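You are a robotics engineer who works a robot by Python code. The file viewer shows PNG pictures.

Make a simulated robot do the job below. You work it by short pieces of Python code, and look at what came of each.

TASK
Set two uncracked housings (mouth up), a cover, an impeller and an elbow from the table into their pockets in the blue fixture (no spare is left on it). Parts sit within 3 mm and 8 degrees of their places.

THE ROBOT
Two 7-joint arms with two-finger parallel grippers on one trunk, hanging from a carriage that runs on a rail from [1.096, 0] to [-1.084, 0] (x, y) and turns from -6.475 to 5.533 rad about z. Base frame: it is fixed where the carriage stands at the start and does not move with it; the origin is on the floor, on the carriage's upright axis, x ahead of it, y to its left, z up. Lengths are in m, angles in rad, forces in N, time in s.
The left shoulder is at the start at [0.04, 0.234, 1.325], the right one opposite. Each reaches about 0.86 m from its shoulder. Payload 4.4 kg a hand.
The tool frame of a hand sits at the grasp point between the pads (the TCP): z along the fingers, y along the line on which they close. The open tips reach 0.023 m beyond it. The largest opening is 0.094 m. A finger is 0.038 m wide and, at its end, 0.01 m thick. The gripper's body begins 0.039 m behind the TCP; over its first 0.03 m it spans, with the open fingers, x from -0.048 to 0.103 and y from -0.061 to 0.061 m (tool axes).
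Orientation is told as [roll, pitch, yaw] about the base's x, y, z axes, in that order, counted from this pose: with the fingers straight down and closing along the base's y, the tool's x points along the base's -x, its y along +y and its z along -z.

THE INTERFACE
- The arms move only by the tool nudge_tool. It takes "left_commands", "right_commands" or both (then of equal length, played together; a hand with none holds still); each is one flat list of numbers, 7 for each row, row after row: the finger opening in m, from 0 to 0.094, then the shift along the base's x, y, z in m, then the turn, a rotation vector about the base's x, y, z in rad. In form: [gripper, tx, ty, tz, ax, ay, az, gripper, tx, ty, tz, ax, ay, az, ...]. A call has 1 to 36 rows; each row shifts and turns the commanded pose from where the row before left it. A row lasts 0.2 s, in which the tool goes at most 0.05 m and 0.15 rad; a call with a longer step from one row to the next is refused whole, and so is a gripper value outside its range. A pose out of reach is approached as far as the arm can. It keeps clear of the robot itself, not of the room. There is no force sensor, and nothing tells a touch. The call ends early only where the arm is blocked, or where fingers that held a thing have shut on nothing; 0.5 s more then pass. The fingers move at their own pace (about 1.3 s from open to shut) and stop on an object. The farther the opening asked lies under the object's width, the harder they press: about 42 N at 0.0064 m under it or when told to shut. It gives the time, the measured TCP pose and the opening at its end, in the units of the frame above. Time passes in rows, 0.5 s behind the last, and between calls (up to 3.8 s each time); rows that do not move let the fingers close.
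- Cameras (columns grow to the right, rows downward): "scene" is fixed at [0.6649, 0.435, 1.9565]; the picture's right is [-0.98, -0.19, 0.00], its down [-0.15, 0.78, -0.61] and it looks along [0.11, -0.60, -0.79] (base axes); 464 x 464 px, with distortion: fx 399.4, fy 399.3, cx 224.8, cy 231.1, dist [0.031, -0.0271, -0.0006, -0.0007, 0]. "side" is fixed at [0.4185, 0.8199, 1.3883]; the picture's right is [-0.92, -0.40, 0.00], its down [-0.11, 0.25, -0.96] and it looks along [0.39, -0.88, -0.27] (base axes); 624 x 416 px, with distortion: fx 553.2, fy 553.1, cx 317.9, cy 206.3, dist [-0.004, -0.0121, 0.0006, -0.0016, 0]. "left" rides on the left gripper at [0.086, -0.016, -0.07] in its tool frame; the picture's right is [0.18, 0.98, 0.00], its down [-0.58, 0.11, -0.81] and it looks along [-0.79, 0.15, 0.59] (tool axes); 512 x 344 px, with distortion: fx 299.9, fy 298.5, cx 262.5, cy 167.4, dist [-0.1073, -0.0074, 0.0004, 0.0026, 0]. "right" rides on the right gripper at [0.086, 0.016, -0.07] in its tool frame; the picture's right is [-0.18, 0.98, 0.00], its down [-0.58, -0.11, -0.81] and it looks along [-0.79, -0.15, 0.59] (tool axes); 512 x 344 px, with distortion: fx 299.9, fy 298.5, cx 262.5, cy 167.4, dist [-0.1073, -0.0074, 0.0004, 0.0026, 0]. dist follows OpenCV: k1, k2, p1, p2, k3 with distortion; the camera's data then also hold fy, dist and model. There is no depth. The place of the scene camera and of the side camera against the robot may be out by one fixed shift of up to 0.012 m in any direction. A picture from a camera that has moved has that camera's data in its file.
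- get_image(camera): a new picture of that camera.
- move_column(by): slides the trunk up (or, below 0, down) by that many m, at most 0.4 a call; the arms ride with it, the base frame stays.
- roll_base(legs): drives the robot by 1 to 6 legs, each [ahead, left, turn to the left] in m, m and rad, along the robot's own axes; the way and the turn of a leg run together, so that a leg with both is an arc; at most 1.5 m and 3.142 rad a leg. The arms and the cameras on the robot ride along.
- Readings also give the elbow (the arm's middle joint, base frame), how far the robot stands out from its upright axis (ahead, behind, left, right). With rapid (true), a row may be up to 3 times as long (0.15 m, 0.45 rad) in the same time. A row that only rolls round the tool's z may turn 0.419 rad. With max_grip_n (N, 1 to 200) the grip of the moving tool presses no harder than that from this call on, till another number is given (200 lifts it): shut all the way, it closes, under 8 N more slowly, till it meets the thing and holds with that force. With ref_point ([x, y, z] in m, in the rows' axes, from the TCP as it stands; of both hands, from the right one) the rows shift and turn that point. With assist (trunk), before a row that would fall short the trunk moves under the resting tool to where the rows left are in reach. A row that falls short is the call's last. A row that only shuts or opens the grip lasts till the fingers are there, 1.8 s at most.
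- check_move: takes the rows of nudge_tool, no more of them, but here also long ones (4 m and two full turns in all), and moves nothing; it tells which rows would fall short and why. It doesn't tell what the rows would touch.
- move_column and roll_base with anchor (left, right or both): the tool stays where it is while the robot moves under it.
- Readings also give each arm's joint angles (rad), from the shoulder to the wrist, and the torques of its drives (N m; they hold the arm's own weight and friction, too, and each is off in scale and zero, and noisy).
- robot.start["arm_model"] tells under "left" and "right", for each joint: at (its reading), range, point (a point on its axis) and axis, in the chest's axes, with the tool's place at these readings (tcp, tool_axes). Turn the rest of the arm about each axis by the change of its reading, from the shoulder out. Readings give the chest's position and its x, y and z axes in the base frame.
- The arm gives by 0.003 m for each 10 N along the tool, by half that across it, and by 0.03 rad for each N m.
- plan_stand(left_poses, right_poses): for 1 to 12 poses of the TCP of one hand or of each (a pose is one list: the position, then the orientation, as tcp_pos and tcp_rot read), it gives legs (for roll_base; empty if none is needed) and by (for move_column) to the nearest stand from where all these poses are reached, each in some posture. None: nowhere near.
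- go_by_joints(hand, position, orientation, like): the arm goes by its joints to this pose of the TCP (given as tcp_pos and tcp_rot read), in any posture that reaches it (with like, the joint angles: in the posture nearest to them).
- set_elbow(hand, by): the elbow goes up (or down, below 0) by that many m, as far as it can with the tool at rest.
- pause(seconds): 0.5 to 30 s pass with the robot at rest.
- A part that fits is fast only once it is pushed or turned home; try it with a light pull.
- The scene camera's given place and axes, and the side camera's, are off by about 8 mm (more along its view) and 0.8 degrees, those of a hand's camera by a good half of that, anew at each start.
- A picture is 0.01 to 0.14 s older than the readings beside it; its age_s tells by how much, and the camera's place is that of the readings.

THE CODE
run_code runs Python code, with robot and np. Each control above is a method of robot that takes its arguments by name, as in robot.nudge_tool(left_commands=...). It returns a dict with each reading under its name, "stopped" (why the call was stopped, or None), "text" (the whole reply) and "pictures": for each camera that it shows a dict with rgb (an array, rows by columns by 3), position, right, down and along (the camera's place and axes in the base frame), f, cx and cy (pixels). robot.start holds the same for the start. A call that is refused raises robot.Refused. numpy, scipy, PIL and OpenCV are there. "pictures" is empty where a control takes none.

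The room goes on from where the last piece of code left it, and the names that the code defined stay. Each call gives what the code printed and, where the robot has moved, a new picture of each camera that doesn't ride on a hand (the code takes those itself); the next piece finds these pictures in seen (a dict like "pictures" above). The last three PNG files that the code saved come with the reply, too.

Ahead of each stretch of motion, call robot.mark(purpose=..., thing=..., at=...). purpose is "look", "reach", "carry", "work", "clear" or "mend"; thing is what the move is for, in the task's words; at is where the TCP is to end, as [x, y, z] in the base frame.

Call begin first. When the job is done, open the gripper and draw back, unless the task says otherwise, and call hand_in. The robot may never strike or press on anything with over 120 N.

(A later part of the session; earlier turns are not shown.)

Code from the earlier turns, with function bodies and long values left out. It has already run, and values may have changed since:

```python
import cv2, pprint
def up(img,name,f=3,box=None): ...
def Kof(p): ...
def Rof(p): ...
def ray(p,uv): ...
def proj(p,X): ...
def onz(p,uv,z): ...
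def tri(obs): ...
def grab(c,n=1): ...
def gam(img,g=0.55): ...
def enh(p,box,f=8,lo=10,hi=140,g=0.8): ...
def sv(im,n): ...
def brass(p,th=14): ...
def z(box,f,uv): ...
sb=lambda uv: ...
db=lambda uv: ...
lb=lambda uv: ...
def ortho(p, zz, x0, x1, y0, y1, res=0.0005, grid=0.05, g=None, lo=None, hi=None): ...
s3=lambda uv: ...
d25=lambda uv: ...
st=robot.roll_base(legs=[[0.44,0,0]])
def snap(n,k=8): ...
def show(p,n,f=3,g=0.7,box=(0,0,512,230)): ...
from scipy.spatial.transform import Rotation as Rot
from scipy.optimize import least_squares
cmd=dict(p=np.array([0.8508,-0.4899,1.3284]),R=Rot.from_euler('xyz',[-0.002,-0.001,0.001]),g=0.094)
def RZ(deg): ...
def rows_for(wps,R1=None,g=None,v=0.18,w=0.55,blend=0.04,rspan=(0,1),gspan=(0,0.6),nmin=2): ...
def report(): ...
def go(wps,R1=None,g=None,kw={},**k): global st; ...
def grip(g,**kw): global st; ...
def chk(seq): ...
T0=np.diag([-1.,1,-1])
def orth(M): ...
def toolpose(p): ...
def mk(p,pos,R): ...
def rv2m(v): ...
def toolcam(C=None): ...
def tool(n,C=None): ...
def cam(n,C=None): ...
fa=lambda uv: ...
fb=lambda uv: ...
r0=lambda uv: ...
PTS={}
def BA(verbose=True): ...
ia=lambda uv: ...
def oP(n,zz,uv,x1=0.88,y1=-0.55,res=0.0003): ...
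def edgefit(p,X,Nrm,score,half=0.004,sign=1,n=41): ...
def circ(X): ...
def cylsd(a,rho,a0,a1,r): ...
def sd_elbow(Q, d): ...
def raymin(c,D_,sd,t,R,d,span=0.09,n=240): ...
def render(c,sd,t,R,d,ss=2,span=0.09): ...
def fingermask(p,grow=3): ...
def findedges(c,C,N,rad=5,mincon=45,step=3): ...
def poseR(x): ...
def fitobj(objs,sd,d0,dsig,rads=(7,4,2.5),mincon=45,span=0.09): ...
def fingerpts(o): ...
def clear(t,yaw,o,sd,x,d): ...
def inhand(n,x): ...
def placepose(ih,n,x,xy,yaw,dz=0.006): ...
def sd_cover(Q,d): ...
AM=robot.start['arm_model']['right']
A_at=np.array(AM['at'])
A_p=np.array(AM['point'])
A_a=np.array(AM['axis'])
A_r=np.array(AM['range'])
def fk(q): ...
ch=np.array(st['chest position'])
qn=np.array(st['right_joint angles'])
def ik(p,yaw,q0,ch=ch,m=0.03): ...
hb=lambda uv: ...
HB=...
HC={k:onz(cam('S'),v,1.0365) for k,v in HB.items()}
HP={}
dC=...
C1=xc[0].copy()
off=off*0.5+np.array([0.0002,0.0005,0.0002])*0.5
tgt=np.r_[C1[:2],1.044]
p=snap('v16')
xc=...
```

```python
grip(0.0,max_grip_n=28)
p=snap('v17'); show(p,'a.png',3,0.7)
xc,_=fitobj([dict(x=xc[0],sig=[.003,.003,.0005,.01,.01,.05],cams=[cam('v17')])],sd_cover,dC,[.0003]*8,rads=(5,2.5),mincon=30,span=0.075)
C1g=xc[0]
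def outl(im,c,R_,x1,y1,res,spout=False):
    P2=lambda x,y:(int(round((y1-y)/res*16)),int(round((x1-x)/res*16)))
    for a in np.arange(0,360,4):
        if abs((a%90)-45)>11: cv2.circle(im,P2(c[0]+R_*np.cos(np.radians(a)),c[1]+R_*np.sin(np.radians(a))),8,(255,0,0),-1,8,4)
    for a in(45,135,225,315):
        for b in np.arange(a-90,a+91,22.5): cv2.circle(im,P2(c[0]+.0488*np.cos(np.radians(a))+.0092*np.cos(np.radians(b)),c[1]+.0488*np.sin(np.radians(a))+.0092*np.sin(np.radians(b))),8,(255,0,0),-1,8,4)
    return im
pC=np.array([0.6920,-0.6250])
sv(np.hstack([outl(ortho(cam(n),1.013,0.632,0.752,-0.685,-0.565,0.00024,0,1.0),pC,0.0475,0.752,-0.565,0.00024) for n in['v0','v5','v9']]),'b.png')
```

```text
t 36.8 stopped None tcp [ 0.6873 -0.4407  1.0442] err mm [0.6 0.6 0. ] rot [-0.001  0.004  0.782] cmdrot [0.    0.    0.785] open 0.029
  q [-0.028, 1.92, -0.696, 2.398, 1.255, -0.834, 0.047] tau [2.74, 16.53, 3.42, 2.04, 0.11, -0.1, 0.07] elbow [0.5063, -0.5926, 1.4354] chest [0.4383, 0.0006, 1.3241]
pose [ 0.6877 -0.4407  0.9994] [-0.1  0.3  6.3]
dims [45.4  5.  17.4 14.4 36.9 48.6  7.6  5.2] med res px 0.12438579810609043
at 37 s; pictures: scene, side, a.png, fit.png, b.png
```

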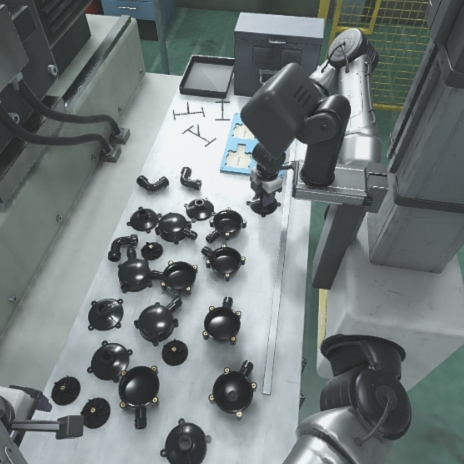

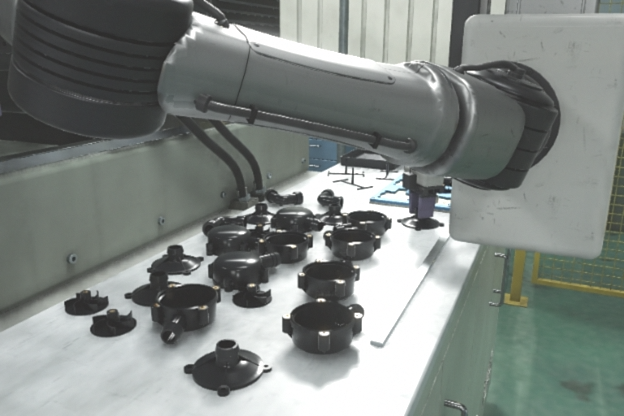

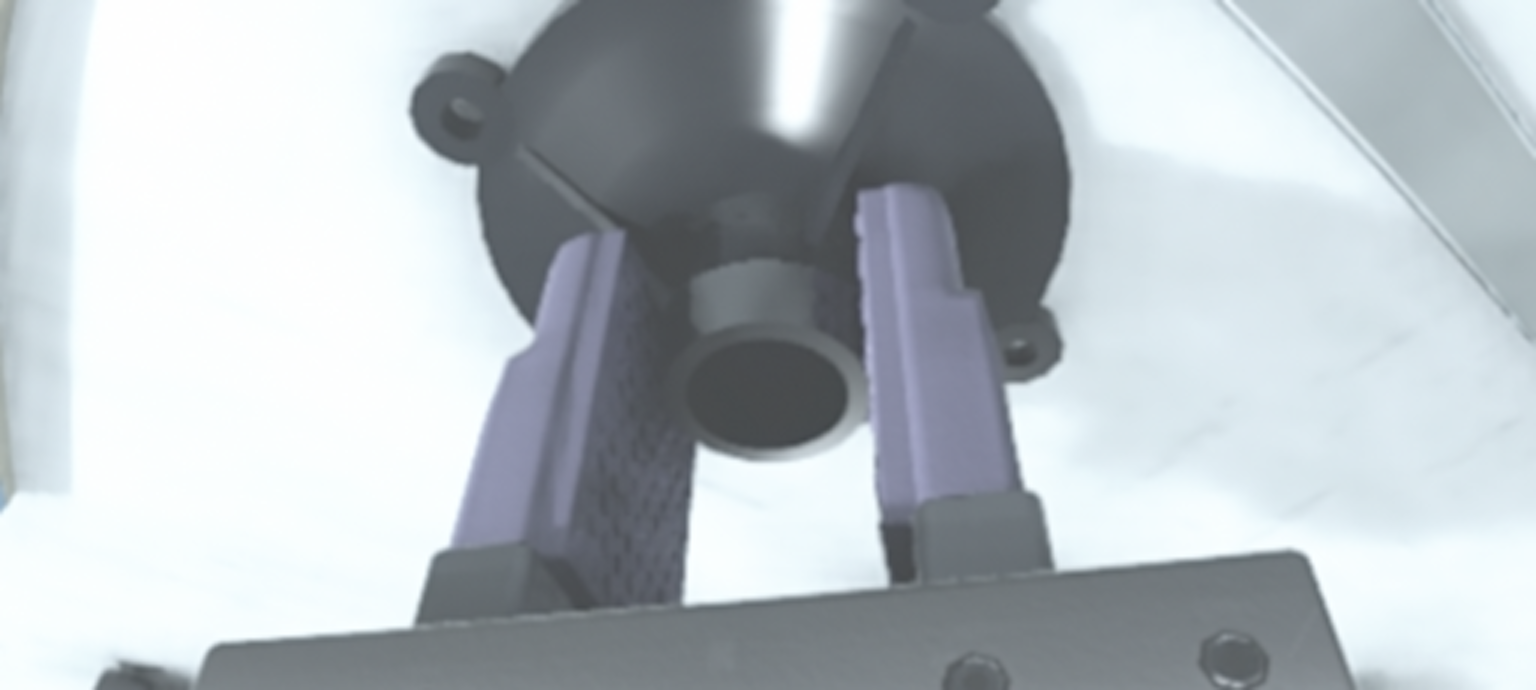

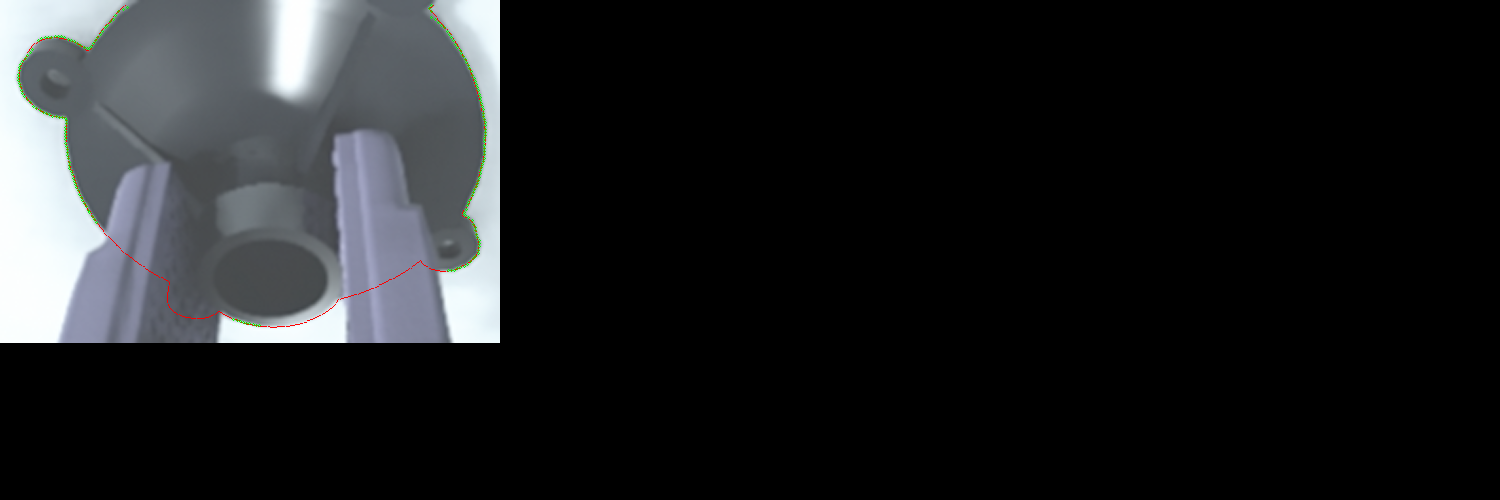

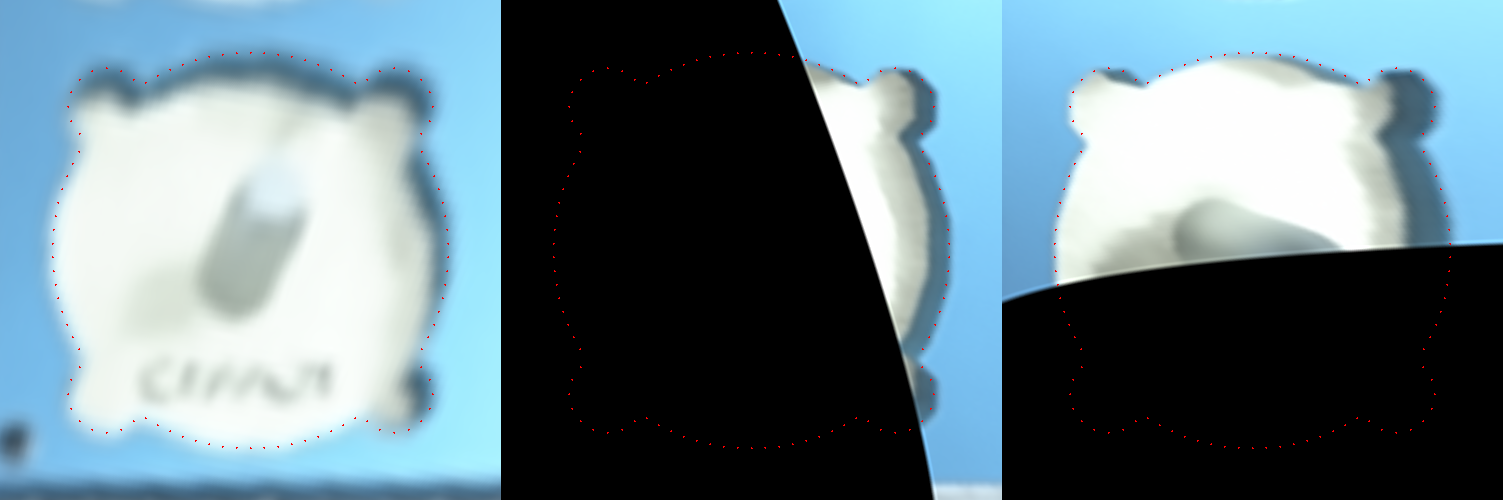

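```python
pC=np.array([0.6917,-0.6255]); ihC=inhand('v17',C1g)
q,dy=placepose(ihC,'v17',C1g,pC,44.9); print(q,dy)
off=np.array([0.0003,0.0007,0.0])
chk([(cmd['p']+[0,0,0.06],45),(q+[0,0,0.055],45+dy),(q,45+dy)])
robot.mark(purpose='carry',thing='cover',at=q.tolist())
go([cmd['p']+[0,0,0.068],q-off+[0,0,0.062],q-off+[0,0,0.031]],RZ(dy)*cmd['R'],v=0.14,blend=0.035,rspan=(0.12,0.9))
p=snap('v18'); show(p,'a.png',3,0.8)
sv(outl(ortho(cam('v18'),1.013,0.62,0.88,-0.72,-0.52,0.0003,0.02,1.0),pC,0.0475,0.88,-0.52,0.0003),'b.png')
def held(n,ih,sd,d,span,mincon=25):
    t,R=tool(n); x=np.r_[t+R@ih[0],Rot.from_matrix(R@ih[1]).as_euler('xyz')]; print('pred',x[:3].round(4),np.degrees(x[3:]).round(1))
    return fitobj([dict(x=x,sig=[.003,.003,.0005,.02,.02,.05],cams=[cam(n)])],sd,d,[.0002]*len(d),rads=(5,2.5),mincon=mincon,span=span)[0][0]
dC=np.array([45.4,4.8,17.4,14.4,36.9,48.6,7.5,5.2])*1e-3
x=held('v18',ihC,sd_cover,dC,0.075)
```

```text
[ 0.69160261 -0.62620752  1.05029436] 38.59862510572744
every row is in reach
t 39.7 stopped None tcp [ 0.6909 -0.6269  1.0811] err mm [-0.4  0.  -0.2] rot [1.000e-03 1.000e-03 1.458e+00] cmdrot [0.    0.    1.459] open 0.029
  q [0.279, 2.032, -1.023, 1.925, 1.85, -0.791, -1.52] tau [1.81, 20.59, 4.07, -1.42, 0.07, -0.05, 0.12] elbow [0.4528, -0.5809, 1.4641] chest [0.4383, 0.0006, 1.3241]
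pred [ 0.691  -0.6263  1.0361] [ 0.1  0.2 45. ]
pose [ 0.6911 -0.6264  1.0361] [ 0.2  0.2 45.1]
dims [45.6  4.9 17.4 14.2 36.8 48.5  7.6  5.3] med res px 0.12760639080940028
at 40 s; pictures: scene, side, a.png, b.png, fit.png
```

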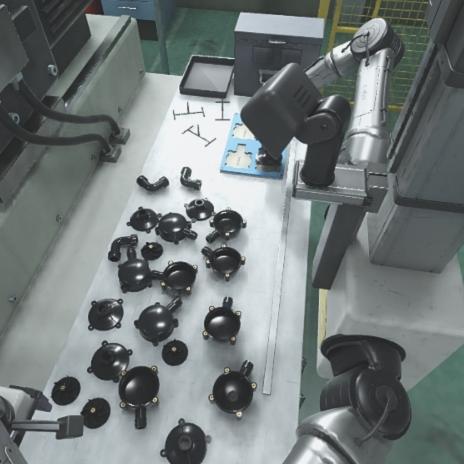

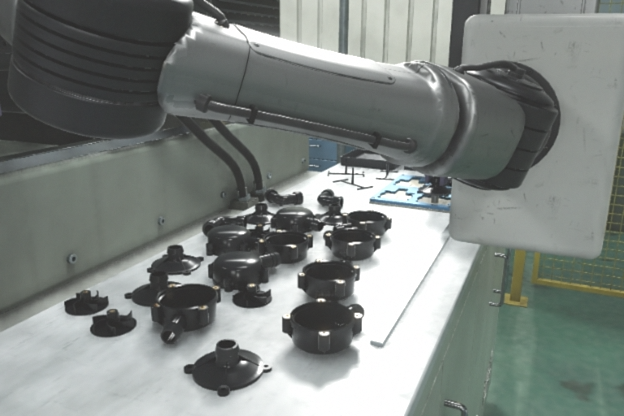

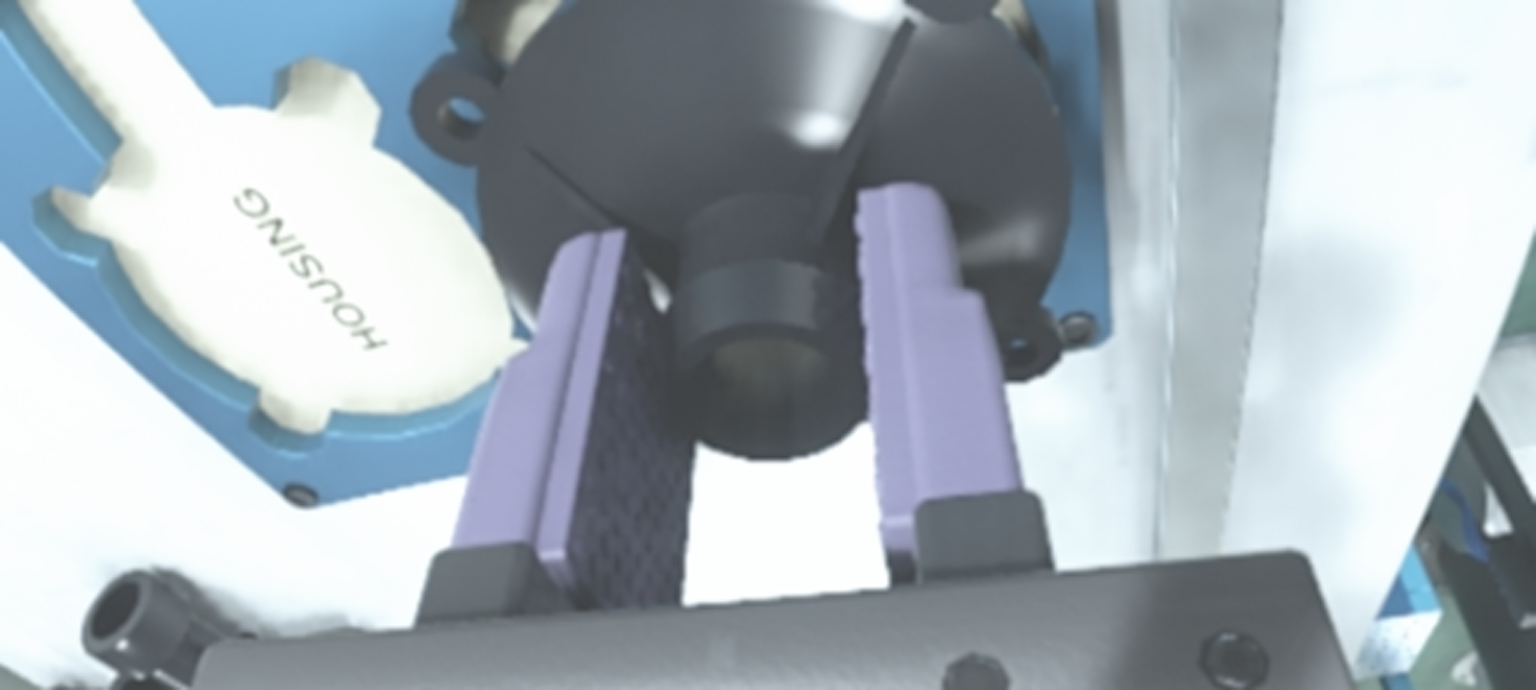

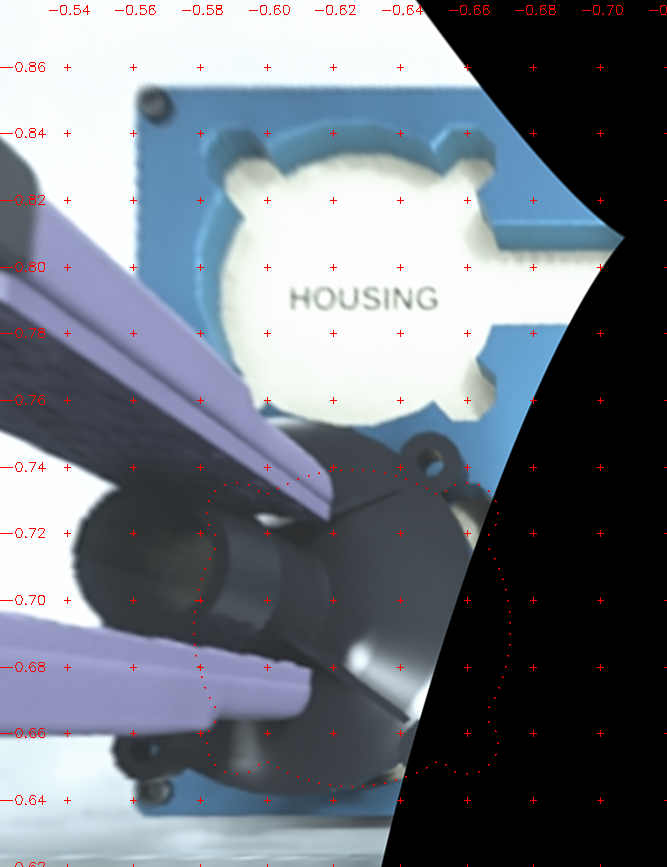

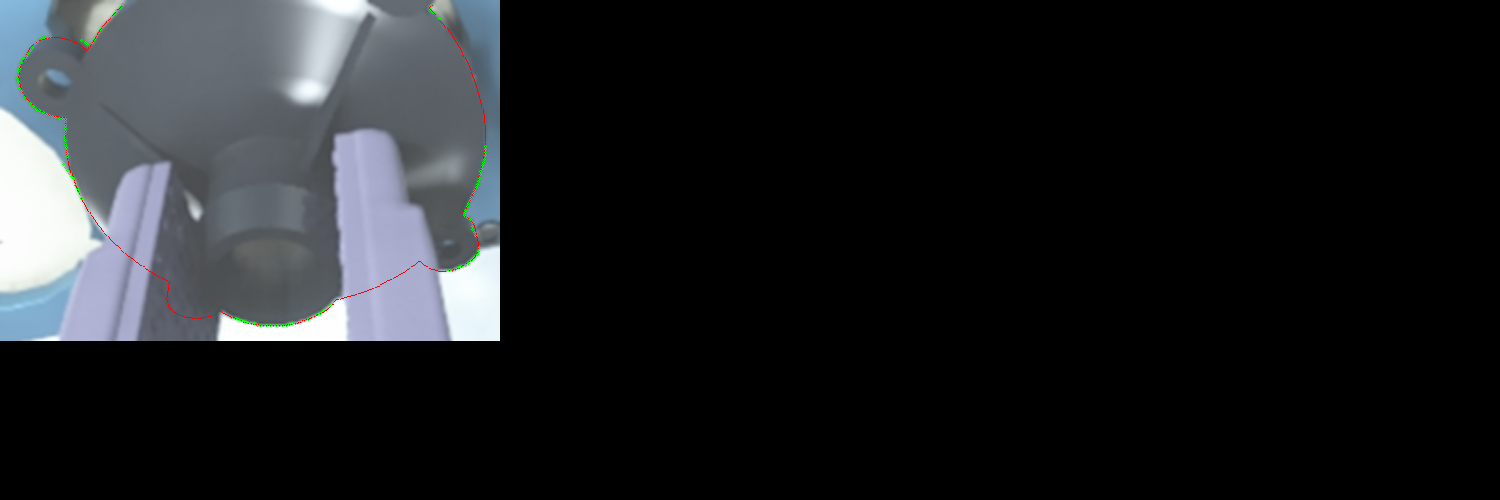

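```python
tgt=cmd['p']+[0.0003,0.0012,-0.031]
robot.mark(purpose='carry',thing='cover',at=tgt.tolist())
go([tgt+[0,0,0.022],tgt],v=0.03,blend=0.005)
p=snap('v19'); show(p,'a.png',3,0.8)
x=held('v19',ihC,sd_cover,dC,0.075)
```

```text
t 41.4 stopped None tcp [ 0.6913 -0.6251  1.0514] err mm [-0.3  0.6  1.1] rot [1.000e-03 2.000e-03 1.458e+00] cmdrot [0.    0.    1.459] open 0.029
  q [0.227, 1.976, -1.025, 1.904, 1.796, -0.738, -1.482] tau [1.89, 19.95, 3.95, -1.01, 0.12, -0.04, 0.11] elbow [0.467, -0.5871, 1.4457] chest [0.4383, 0.0006, 1.3242]
pred [ 0.6922 -0.6245  1.0065] [ 0.   0.1 45.1]
pose [ 0.6922 -0.6262  1.012 ] [ 0.8  1.1 45.6]
dims [45.4  5.1 17.4 12.3 34.2 48.6  7.6  5.2] med res px 0.32679251921402996
at 41 s; pictures: scene, side, a.png, fit.png
```

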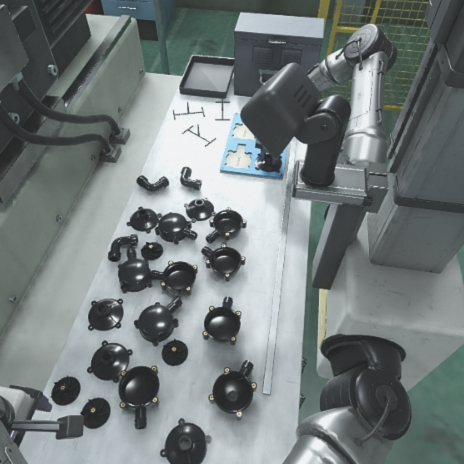

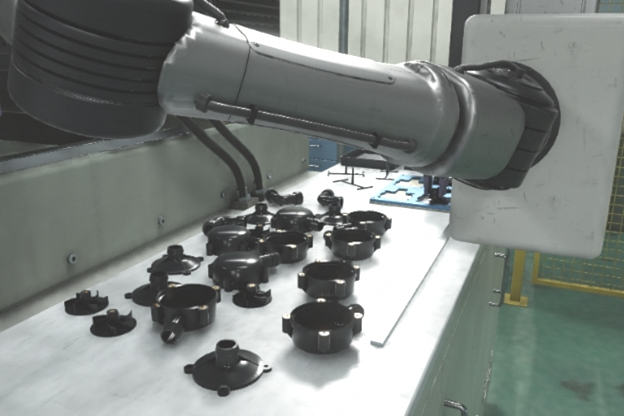

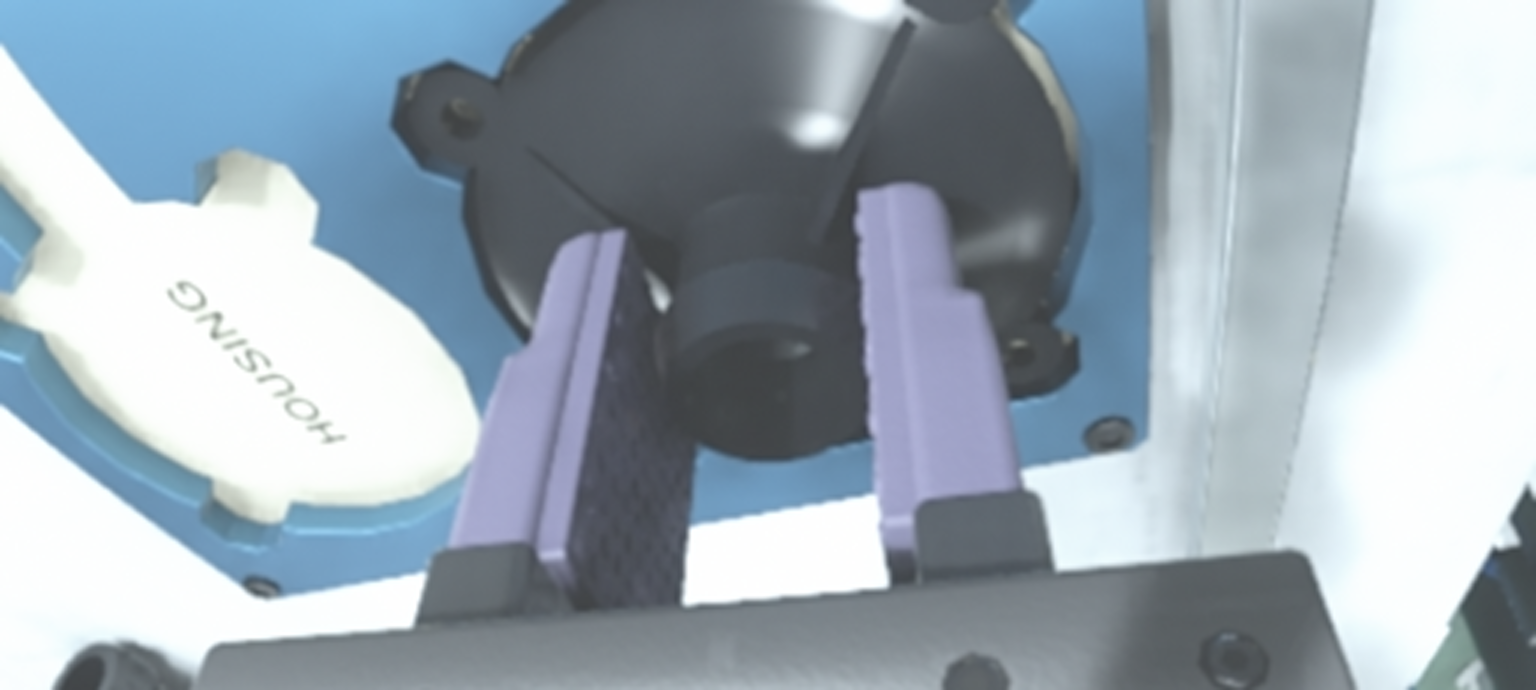

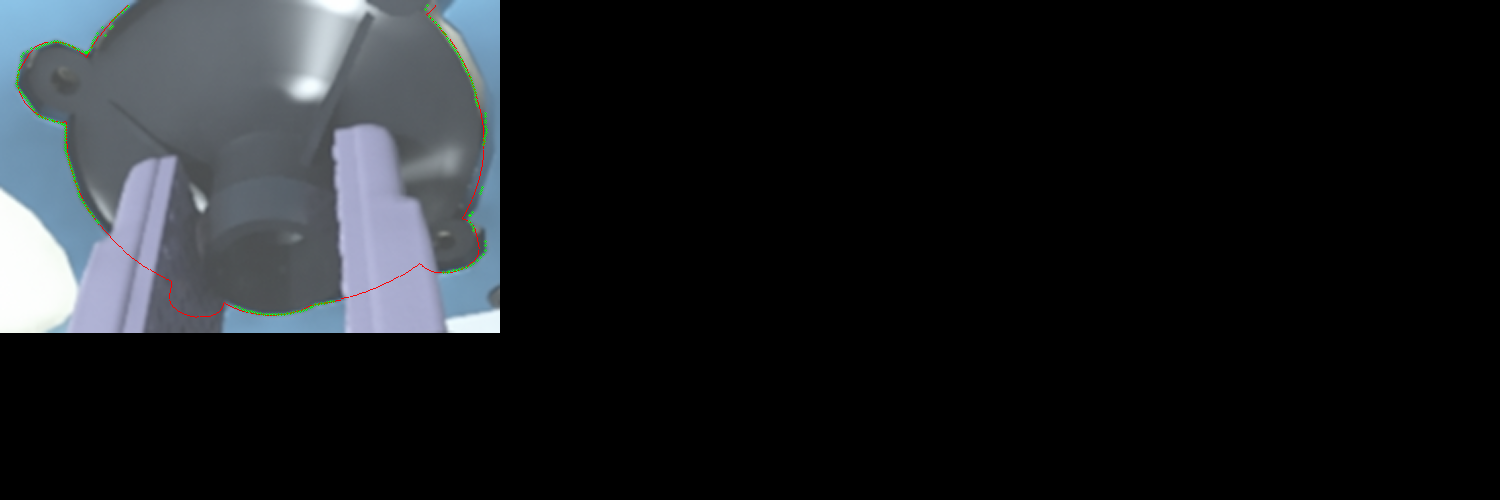

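```python
robot.mark(purpose='clear',thing='cover',at=(cmd['p']+[0,0,0.07]).tolist())
grip(0.06)
p=snap('v20'); show(p,'a.png',3,0.8)
qn=np.array(st['right_joint angles'])
qa,e=ik(cmd['p']+[0.005,0.02,0.085],83.6,qn); print(qa.round(2),e)
for pA,yA in[((0.75,-0.37,1.145),78)]:
  for seed in([1.9,1.1,-2.4,2.3,1.3,-1.1,-0.2],[1.4,1.2,-1.8,2.3,1.3,-1.3,-0.2],[0.9,1.3,-1.3,2.3,1.3,-1.3,-0.2],[0.4,1.3,-0.8,2.3,1.3,-1.3,-0.2]):
    qb,e=ik(np.array(pA),yA,np.array(seed)); print(qb.round(2),round(e,4),(fk(qb)[2][3]+ch).round(3))
    for u in(0.25,0.5,0.75):
        t,R,pp=fk(qa+(qb-qa)*u); print('    ',(t+ch).round(3),np.degrees(Rot.from_matrix(R@T0).as_euler('xyz')).round(0))
chk([(cmd['p']+[0,0,0.08],83.6),((0.75,-0.37,1.145),78),((0.74,-0.23,1.13),30),((0.745,-0.167,1.11),-30),((0.767,-0.18,1.07),-30),((0.767,-0.18,1.04),-30)])
```

```text
t 42.4 stopped None tcp [ 0.6913 -0.6252  1.0514] err mm [-0.3  0.5  1.1] rot [-1.000e-03  2.000e-03  1.458e+00] cmdrot [0.    0.    1.459] open 0.0602
  q [0.227, 1.977, -1.025, 1.904, 1.794, -0.738, -1.482] tau [2.12, 19.57, 3.89, -1.05, 0.14, -0.1, 0.06] elbow [0.467, -0.5871, 1.4457] chest [0.4383, 0.0005, 1.3242]
[ 0.3   2.13 -0.94  2.    1.92 -0.87 -1.5 ] 8.504432102201521e-08
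[ 2.13  1.52 -2.21  2.44  1.53 -1.5  -0.45] 0.0 [ 0.526 -0.607  1.332]
     [ 0.682 -0.542  1.095] [  3. -10.  74.]
     [ 0.704 -0.463  1.081] [  7. -15.  73.]
     [ 0.732 -0.4    1.101] [  6. -11.  76.]
[ 1.57  1.53 -1.64  2.44  1.52 -1.53 -0.45] 0.0 [ 0.525 -0.607  1.322]
     [ 0.692 -0.542  1.105] [ 4. -8. 77.]
     [ 0.708 -0.473  1.096] [  7. -10.  75.]
     [ 0.73  -0.413  1.111] [ 6. -8. 77.]
[ 1.08  1.53 -1.13  2.43  1.52 -1.55 -0.46] 0.0 [ 0.525 -0.607  1.315]
     [ 0.703 -0.538  1.111] [ 4. -6. 79.]
     [ 0.717 -0.474  1.106] [ 7. -7. 78.]
     [ 0.734 -0.417  1.119] [ 6. -5. 78.]
[ 0.6   1.5  -0.63  2.43  1.51 -1.59 -0.46] 0.0 [ 0.524 -0.606  1.302]
     [ 0.714 -0.531  1.115] [ 5. -5. 82.]
     [ 0.728 -0.467  1.113] [ 7. -5. 82.]
     [ 0.74  -0.413  1.124] [ 6. -3. 81.]
right hand would fall short: row 3, 4, 6 (row 3: joint 4 at its end (1 is at the shoulder); short by 0.083 m and 0.489 rad; another posture of the arm reaches the last pose; with assist the robot looks for a place from which the rows are in reach)
at 42 s; pictures: scene, side, a.png
```

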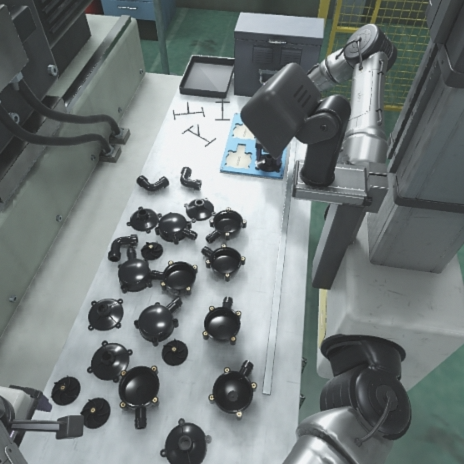

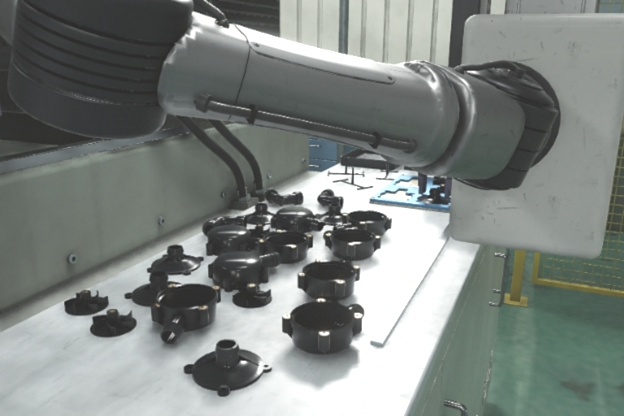

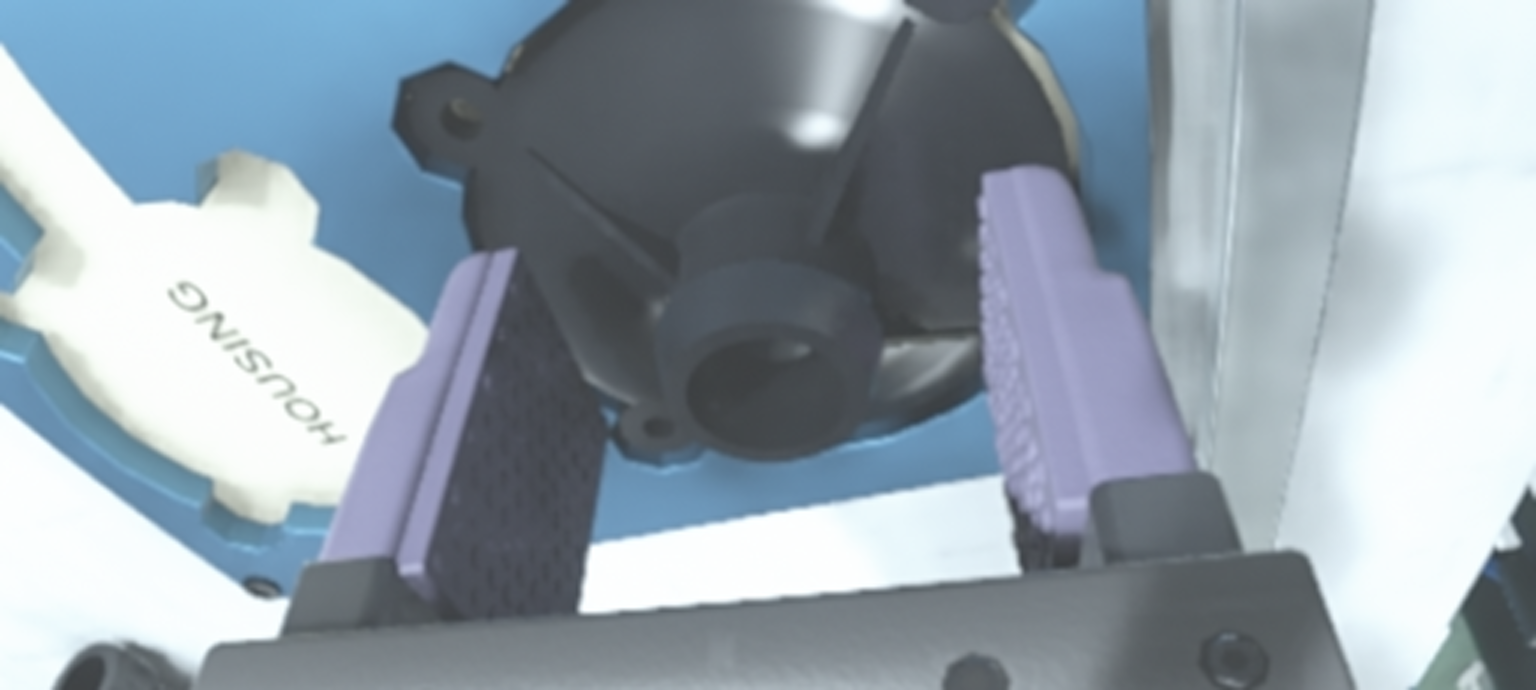

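```python
def ikb(p,yaw,q0,bx,hd,dz,m=0.05):
    pl=RZ(-np.degrees(hd)).apply(np.array(p)-[bx,0,1.3242+dz]); return ik(pl,yaw-np.degrees(hd),np.array(q0),np.zeros(3),m)
poses=dict(A=((0.75,-0.37,1.145),78),H4=((0.784,-0.319,1.037),52.5),H4v=((0.772,-0.335,1.11),52.5),B=((0.755,-0.235,1.12),60),H3v=((0.748,-0.169,1.11),-30),H3=((0.767,-0.18,1.037),-30),far=((0.7985,-0.783,1.043),-90),farup=((0.7985,-0.783,1.12),-90))
for bx,hd,dz in[(0.36,0,0),(0.36,0,-0.06),(0.38,0,-0.06),(0.30,0,0),(0.33,0.15,0),(0.35,0.15,-0.03),(0.30,0.3,0),(0.33,0.25,0),(0.28,0.4,0)]:
    print(bx,hd,dz)
    for k,(pp,yw) in poses.items():
        q,e=ikb(pp,yw,[-0.6,2.1,0.0,2.0,1.7,-0.8,1.0-np.radians(yw+48)],bx,hd,dz)
        if e>0.0005 or k in('H3','far','B'): print('   ',k,q.round(2),round(e,3))
```

```text
0.36 0 0
    B [-0.84  2.52  0.47  2.26  1.73 -0.77  0.19] 0.0
    H3 [-1.1   2.52  0.62  2.21  1.5  -0.78  1.95] 0.032
    far [-1.1   2.07  0.    0.9   2.64 -0.94  0.85] 0.026
0.36 0 -0.06
    B [-0.67  2.52  0.47  2.27  1.94 -0.83  0.04] 0.0
    H3 [-1.1   2.52  0.77  2.2   1.61 -0.95  1.93] 0.0
    far [-1.1   2.11  0.    0.75  2.7  -1.11  0.8 ] 0.005
0.38 0 -0.06
    B [-0.63  2.52  0.44  2.33  1.92 -0.81  0.09] 0.0
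    H3 [-1.08  2.52  0.75  2.26  1.57 -0.93  1.99] 0.0
    far [ 0.81  1.22 -0.45  0.8   1.13 -1.67  0.99] 0.0
0.3 0 0
    B [-0.93  2.52  0.57  2.06  1.84 -0.85  0.02] 0.0
    H3v [-1.1   2.52  0.83  2.08  1.71 -0.99  1.8 ] 0.01
    H3 [-1.1   2.52  0.64  2.06  1.65 -0.78  1.75] 0.047
    far [-1.1   2.14  0.    0.9   2.66 -0.9   0.9 ] 0.058
    farup [-1.1   2.19  0.    0.72  2.73 -1.11  0.84] 0.032
0.33 0.15 0
    B [-0.69  2.49  0.22  2.28  1.78 -0.65  0.15] 0.0
    H3 [-1.08  2.52  0.48  2.16  1.5  -0.71  2.02] 0.0
    far [-1.1   1.91  0.    0.76  2.62 -1.01  0.81] 0.016
0.35 0.15 -0.03
    B [-0.57  2.5   0.19  2.35  1.85 -0.67  0.12] 0.0
    H3 [-0.98  2.51  0.45  2.26  1.52 -0.72  2.05] 0.0
    far [-1.08  1.8   0.3   0.72  2.28 -1.17  0.88] 0.0
0.3 0.3 0
    B [-0.56  2.31  0.06  2.28  1.73 -0.72  0.14] 0.0
    H3 [-0.99  2.37  0.33  2.18  1.49 -0.69  2.  ] 0.0
    far [ 0.7   1.29 -0.41  0.27  1.21 -1.45  0.74] 0.0
0.33 0.25 0
    B [-0.6   2.32  0.13  2.35  1.67 -0.74  0.22] 0.0
    H3 [-1.03  2.38  0.41  2.24  1.41 -0.74  2.09] 0.0
    far [ 0.25  1.38 -0.25  0.6   1.46 -1.42  0.9 ] 0.0
0.28 0.4 0
    B [-0.43  2.25 -0.12  2.28  1.73 -0.73  0.1 ] 0.0
    H3 [-0.91  2.23  0.24  2.18  1.47 -0.72  1.97] 0.0
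    far [ 0.51  1.35 -0.3   0.18  1.31 -1.41  0.68] 0.007
at 42 s; pictures: none, as the robot has not moved
```

```python
robot.mark(purpose='clear',thing='cover',at=(cmd['p']+[0,0,0.085]).tolist())
go([cmd['p']+[0,0,0.085]],g=0.094,v=0.15)
p=snap('v21'); show(p,'a.png',3,0.8)
def chest(): 
    return np.array(st['chest position']),np.array(st['chest axes']).T
c0,R0=chest()
robot.mark(purpose='reach',thing='housing',at=[0.74,-0.543,1.136])
st=robot.roll_base(legs=[[-0.095,0.0119,0.25]]); print(st['text'])
c1,R1=chest(); dR=orth(R1)@orth(R0).T
cmd['p']=c1+dR@(cmd['p']-c0); cmd['R']=Rot.from_matrix(dR)*cmd['R']; report()
p=snap('v22'); show(p,'b.png',3,0.7)
```

```text
t 43.9 stopped None tcp [ 0.6906 -0.6254  1.1362] err mm [-1.   0.3  0.9] rot [-1.000e-03  2.000e-03  1.458e+00] cmdrot [0.    0.    1.459] open 0.094
  q [0.332, 2.128, -0.984, 1.955, 1.943, -0.874, -1.573] tau [1.06, 18.05, 4.2, -2.37, 0.19, -0.16, 0.11] elbow [0.4363, -0.5675, 1.498] chest [0.4383, 0.0006, 1.3242]
clock: 45.4
left_tcp_pos: [0.7551, 0.4913, 1.3549]
left_tcp_rot: [0.0, -0.001, 0.247]
left_opening: 0.094
left_joint angles: [1.909, 0.993, -1.511, 1.588, 1.772, -1.908, 0.635]
left_joint torques: [19.78, -4.34, 8.42, 0.44, -0.16, -0.15, -0.02]
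left_elbow: [0.4648, 0.5779, 1.4047]
right_tcp_pos: [0.7409, -0.5443, 1.1351]
right_tcp_rot: [-0.002, 0.003, 1.704]
right_opening: 0.094
right_joint angles: [0.33, 2.128, -0.984, 1.955, 1.943, -0.874, -1.573]
right_joint torques: [1.71, 18.87, 3.9, -2.01, 0.16, -0.05, 0.03]
right_elbow: [0.4799, -0.5495, 1.4973]
trunk travel left (down, up): [-0.462, 0.308]
robot x, y, heading: [0.3405, 0.0034, 0.246]
stands out: [0.574, 0.094, 0.602, 0.74]
chest position: [0.3431, -0.0006, 1.3253]
chest axes: [[0.9694, 0.2456, -0.0003], [-0.2456, 0.9694, 0.0], [0.0003, 0.0, 1.0]]
t 45.4 stopped None tcp [ 0.7409 -0.5443  1.1351] err mm [-0.7  1.8 -1.2] rot [-0.002  0.003  1.704] cmdrot [ 0.    -0.     1.706] open 0.094
  q [0.33, 2.128, -0.984, 1.955, 1.943, -0.874, -1.573] tau [1.71, 18.87, 3.9, -2.01, 0.16, -0.05, 0.03] elbow [0.4799, -0.5495, 1.4973] chest [0.3431, -0.0006, 1.3253]
at 45 s; pictures: scene, side, a.png, b.png
```

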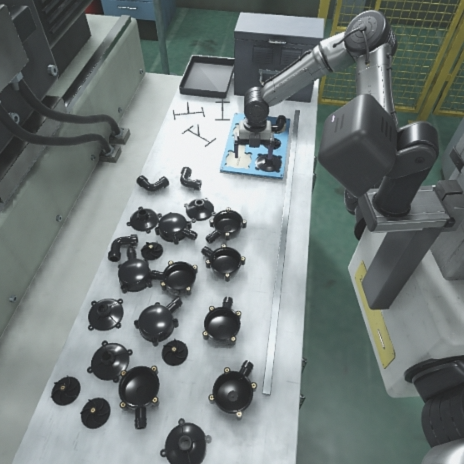

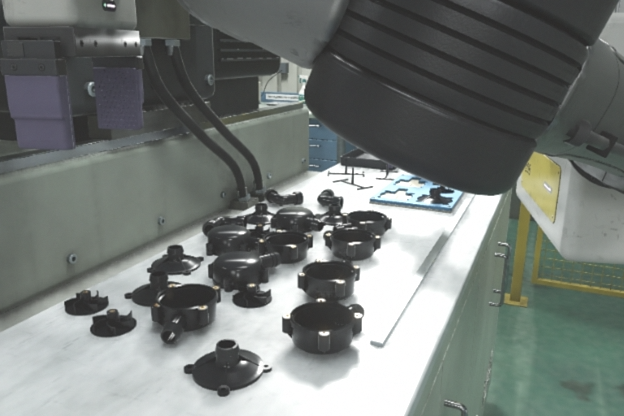

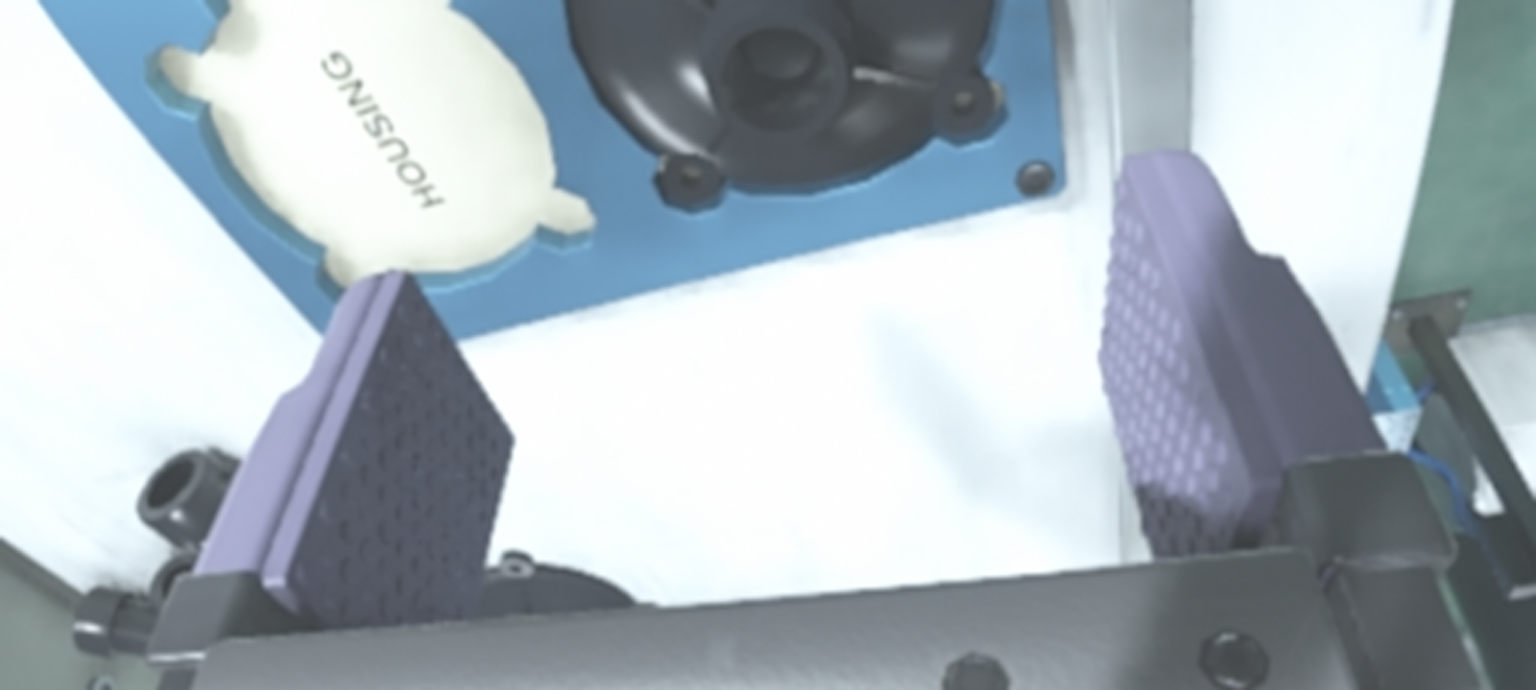

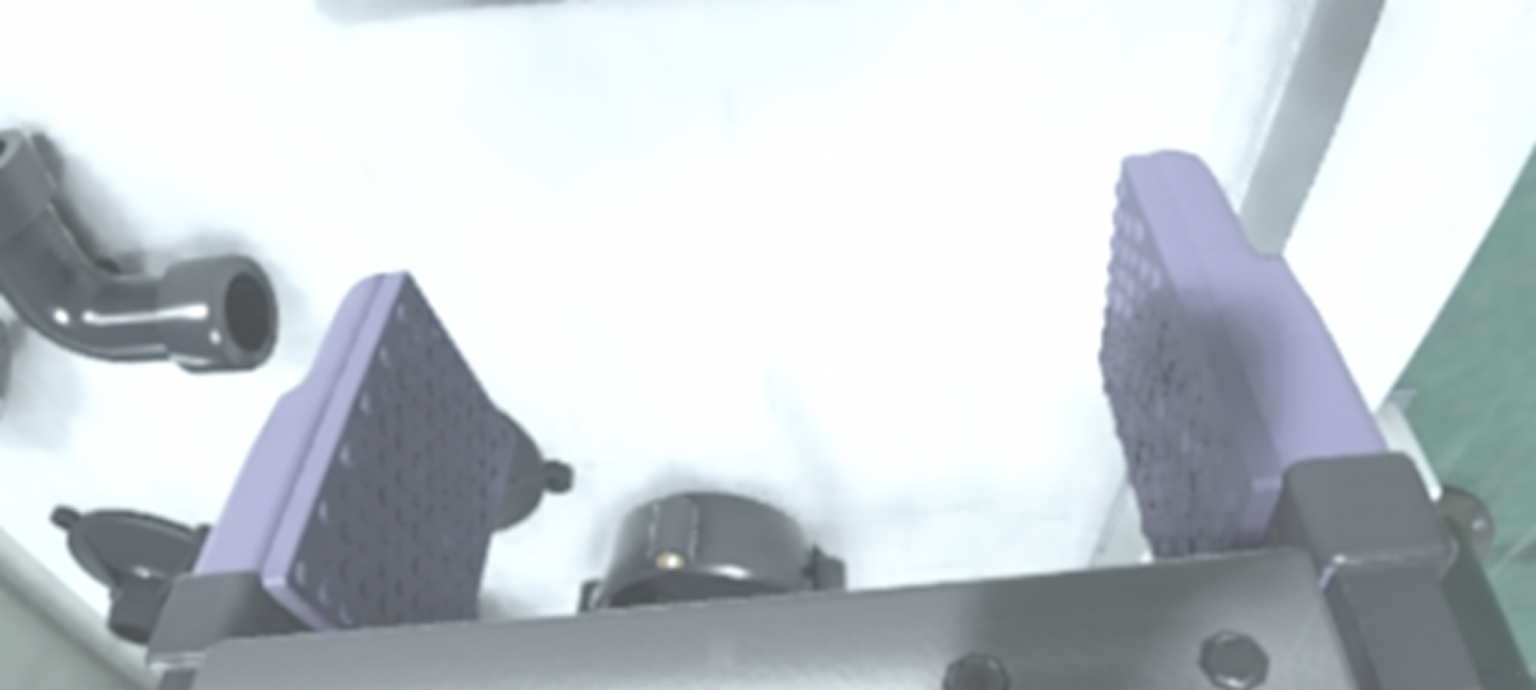

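```python
cmd['p']=(cmd['p']+tool('v22')[0])/2
chk([((0.78,-0.365,1.125),100),((0.785,-0.225,1.115),125),((0.782,-0.19,1.10),150),((0.767,-0.18,1.037),150),((0.767,-0.18,1.11),150),((0.7985,-0.783,1.11),90),((0.7985,-0.783,1.043),90),((0.7985,-0.783,1.11),90),((0.772,-0.335,1.11),52.5),((0.784,-0.319,1.037),52.5),((0.784,-0.319,1.11),52.5),((0.7985,-0.625,1.11),-90),((0.7985,-0.625,1.043),-90)])
robot.mark(purpose='reach',thing='housing',at=[0.767,-0.18,1.037])
go([(0.778,-0.365,1.122)],RZ(103),v=0.16)
p=snap('v23',16); show(p,'a.png',3,0.7)
def crop(n,X,r,f=None,lo=15,hi=130,g=0.85):
    c=cam(n) if isinstance(n,str) else n; u=proj(c,X)[0]; rr=r*c['f']/np.linalg.norm(c['position']-X); H,W=c['rgb'].shape[:2]
    b=[int(max(u[0]-rr,0)),int(max(u[1]-rr,0)),int(min(u[0]+rr,W)),int(min(u[1]+rr,H))]; f=f or int(round(1100/(2*rr))); print('crop',b,f)
    return enh(c,b,f,lo,hi,g)
sv(crop('v23',HP['H4'][0]-[0,0,0.015],0.085),'b.png'); sv(crop('v23',HP['H3'][0]-[0,0,0.015],0.085),'c.png')
```

```text
every row is in reach
t 47.9 stopped None tcp [ 0.7773 -0.3647  1.1203] err mm [-0.7  0.3 -1.7] rot [-0.003 -0.003  1.795] cmdrot [0.    0.    1.798] open 0.094
  q [-0.033, 1.895, -0.339, 2.215, 1.621, -1.077, -0.963] tau [4.39, 16.49, 5.02, -0.02, 0.16, -0.18, 0.06] elbow [0.5573, -0.5577, 1.4316] chest [0.343, -0.0006, 1.3258]
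crop [131, 0, 364, 197] 5
crop [185, 108, 343, 265] 7
at 48 s; pictures: scene, side, a.png, b.png, c.png
```

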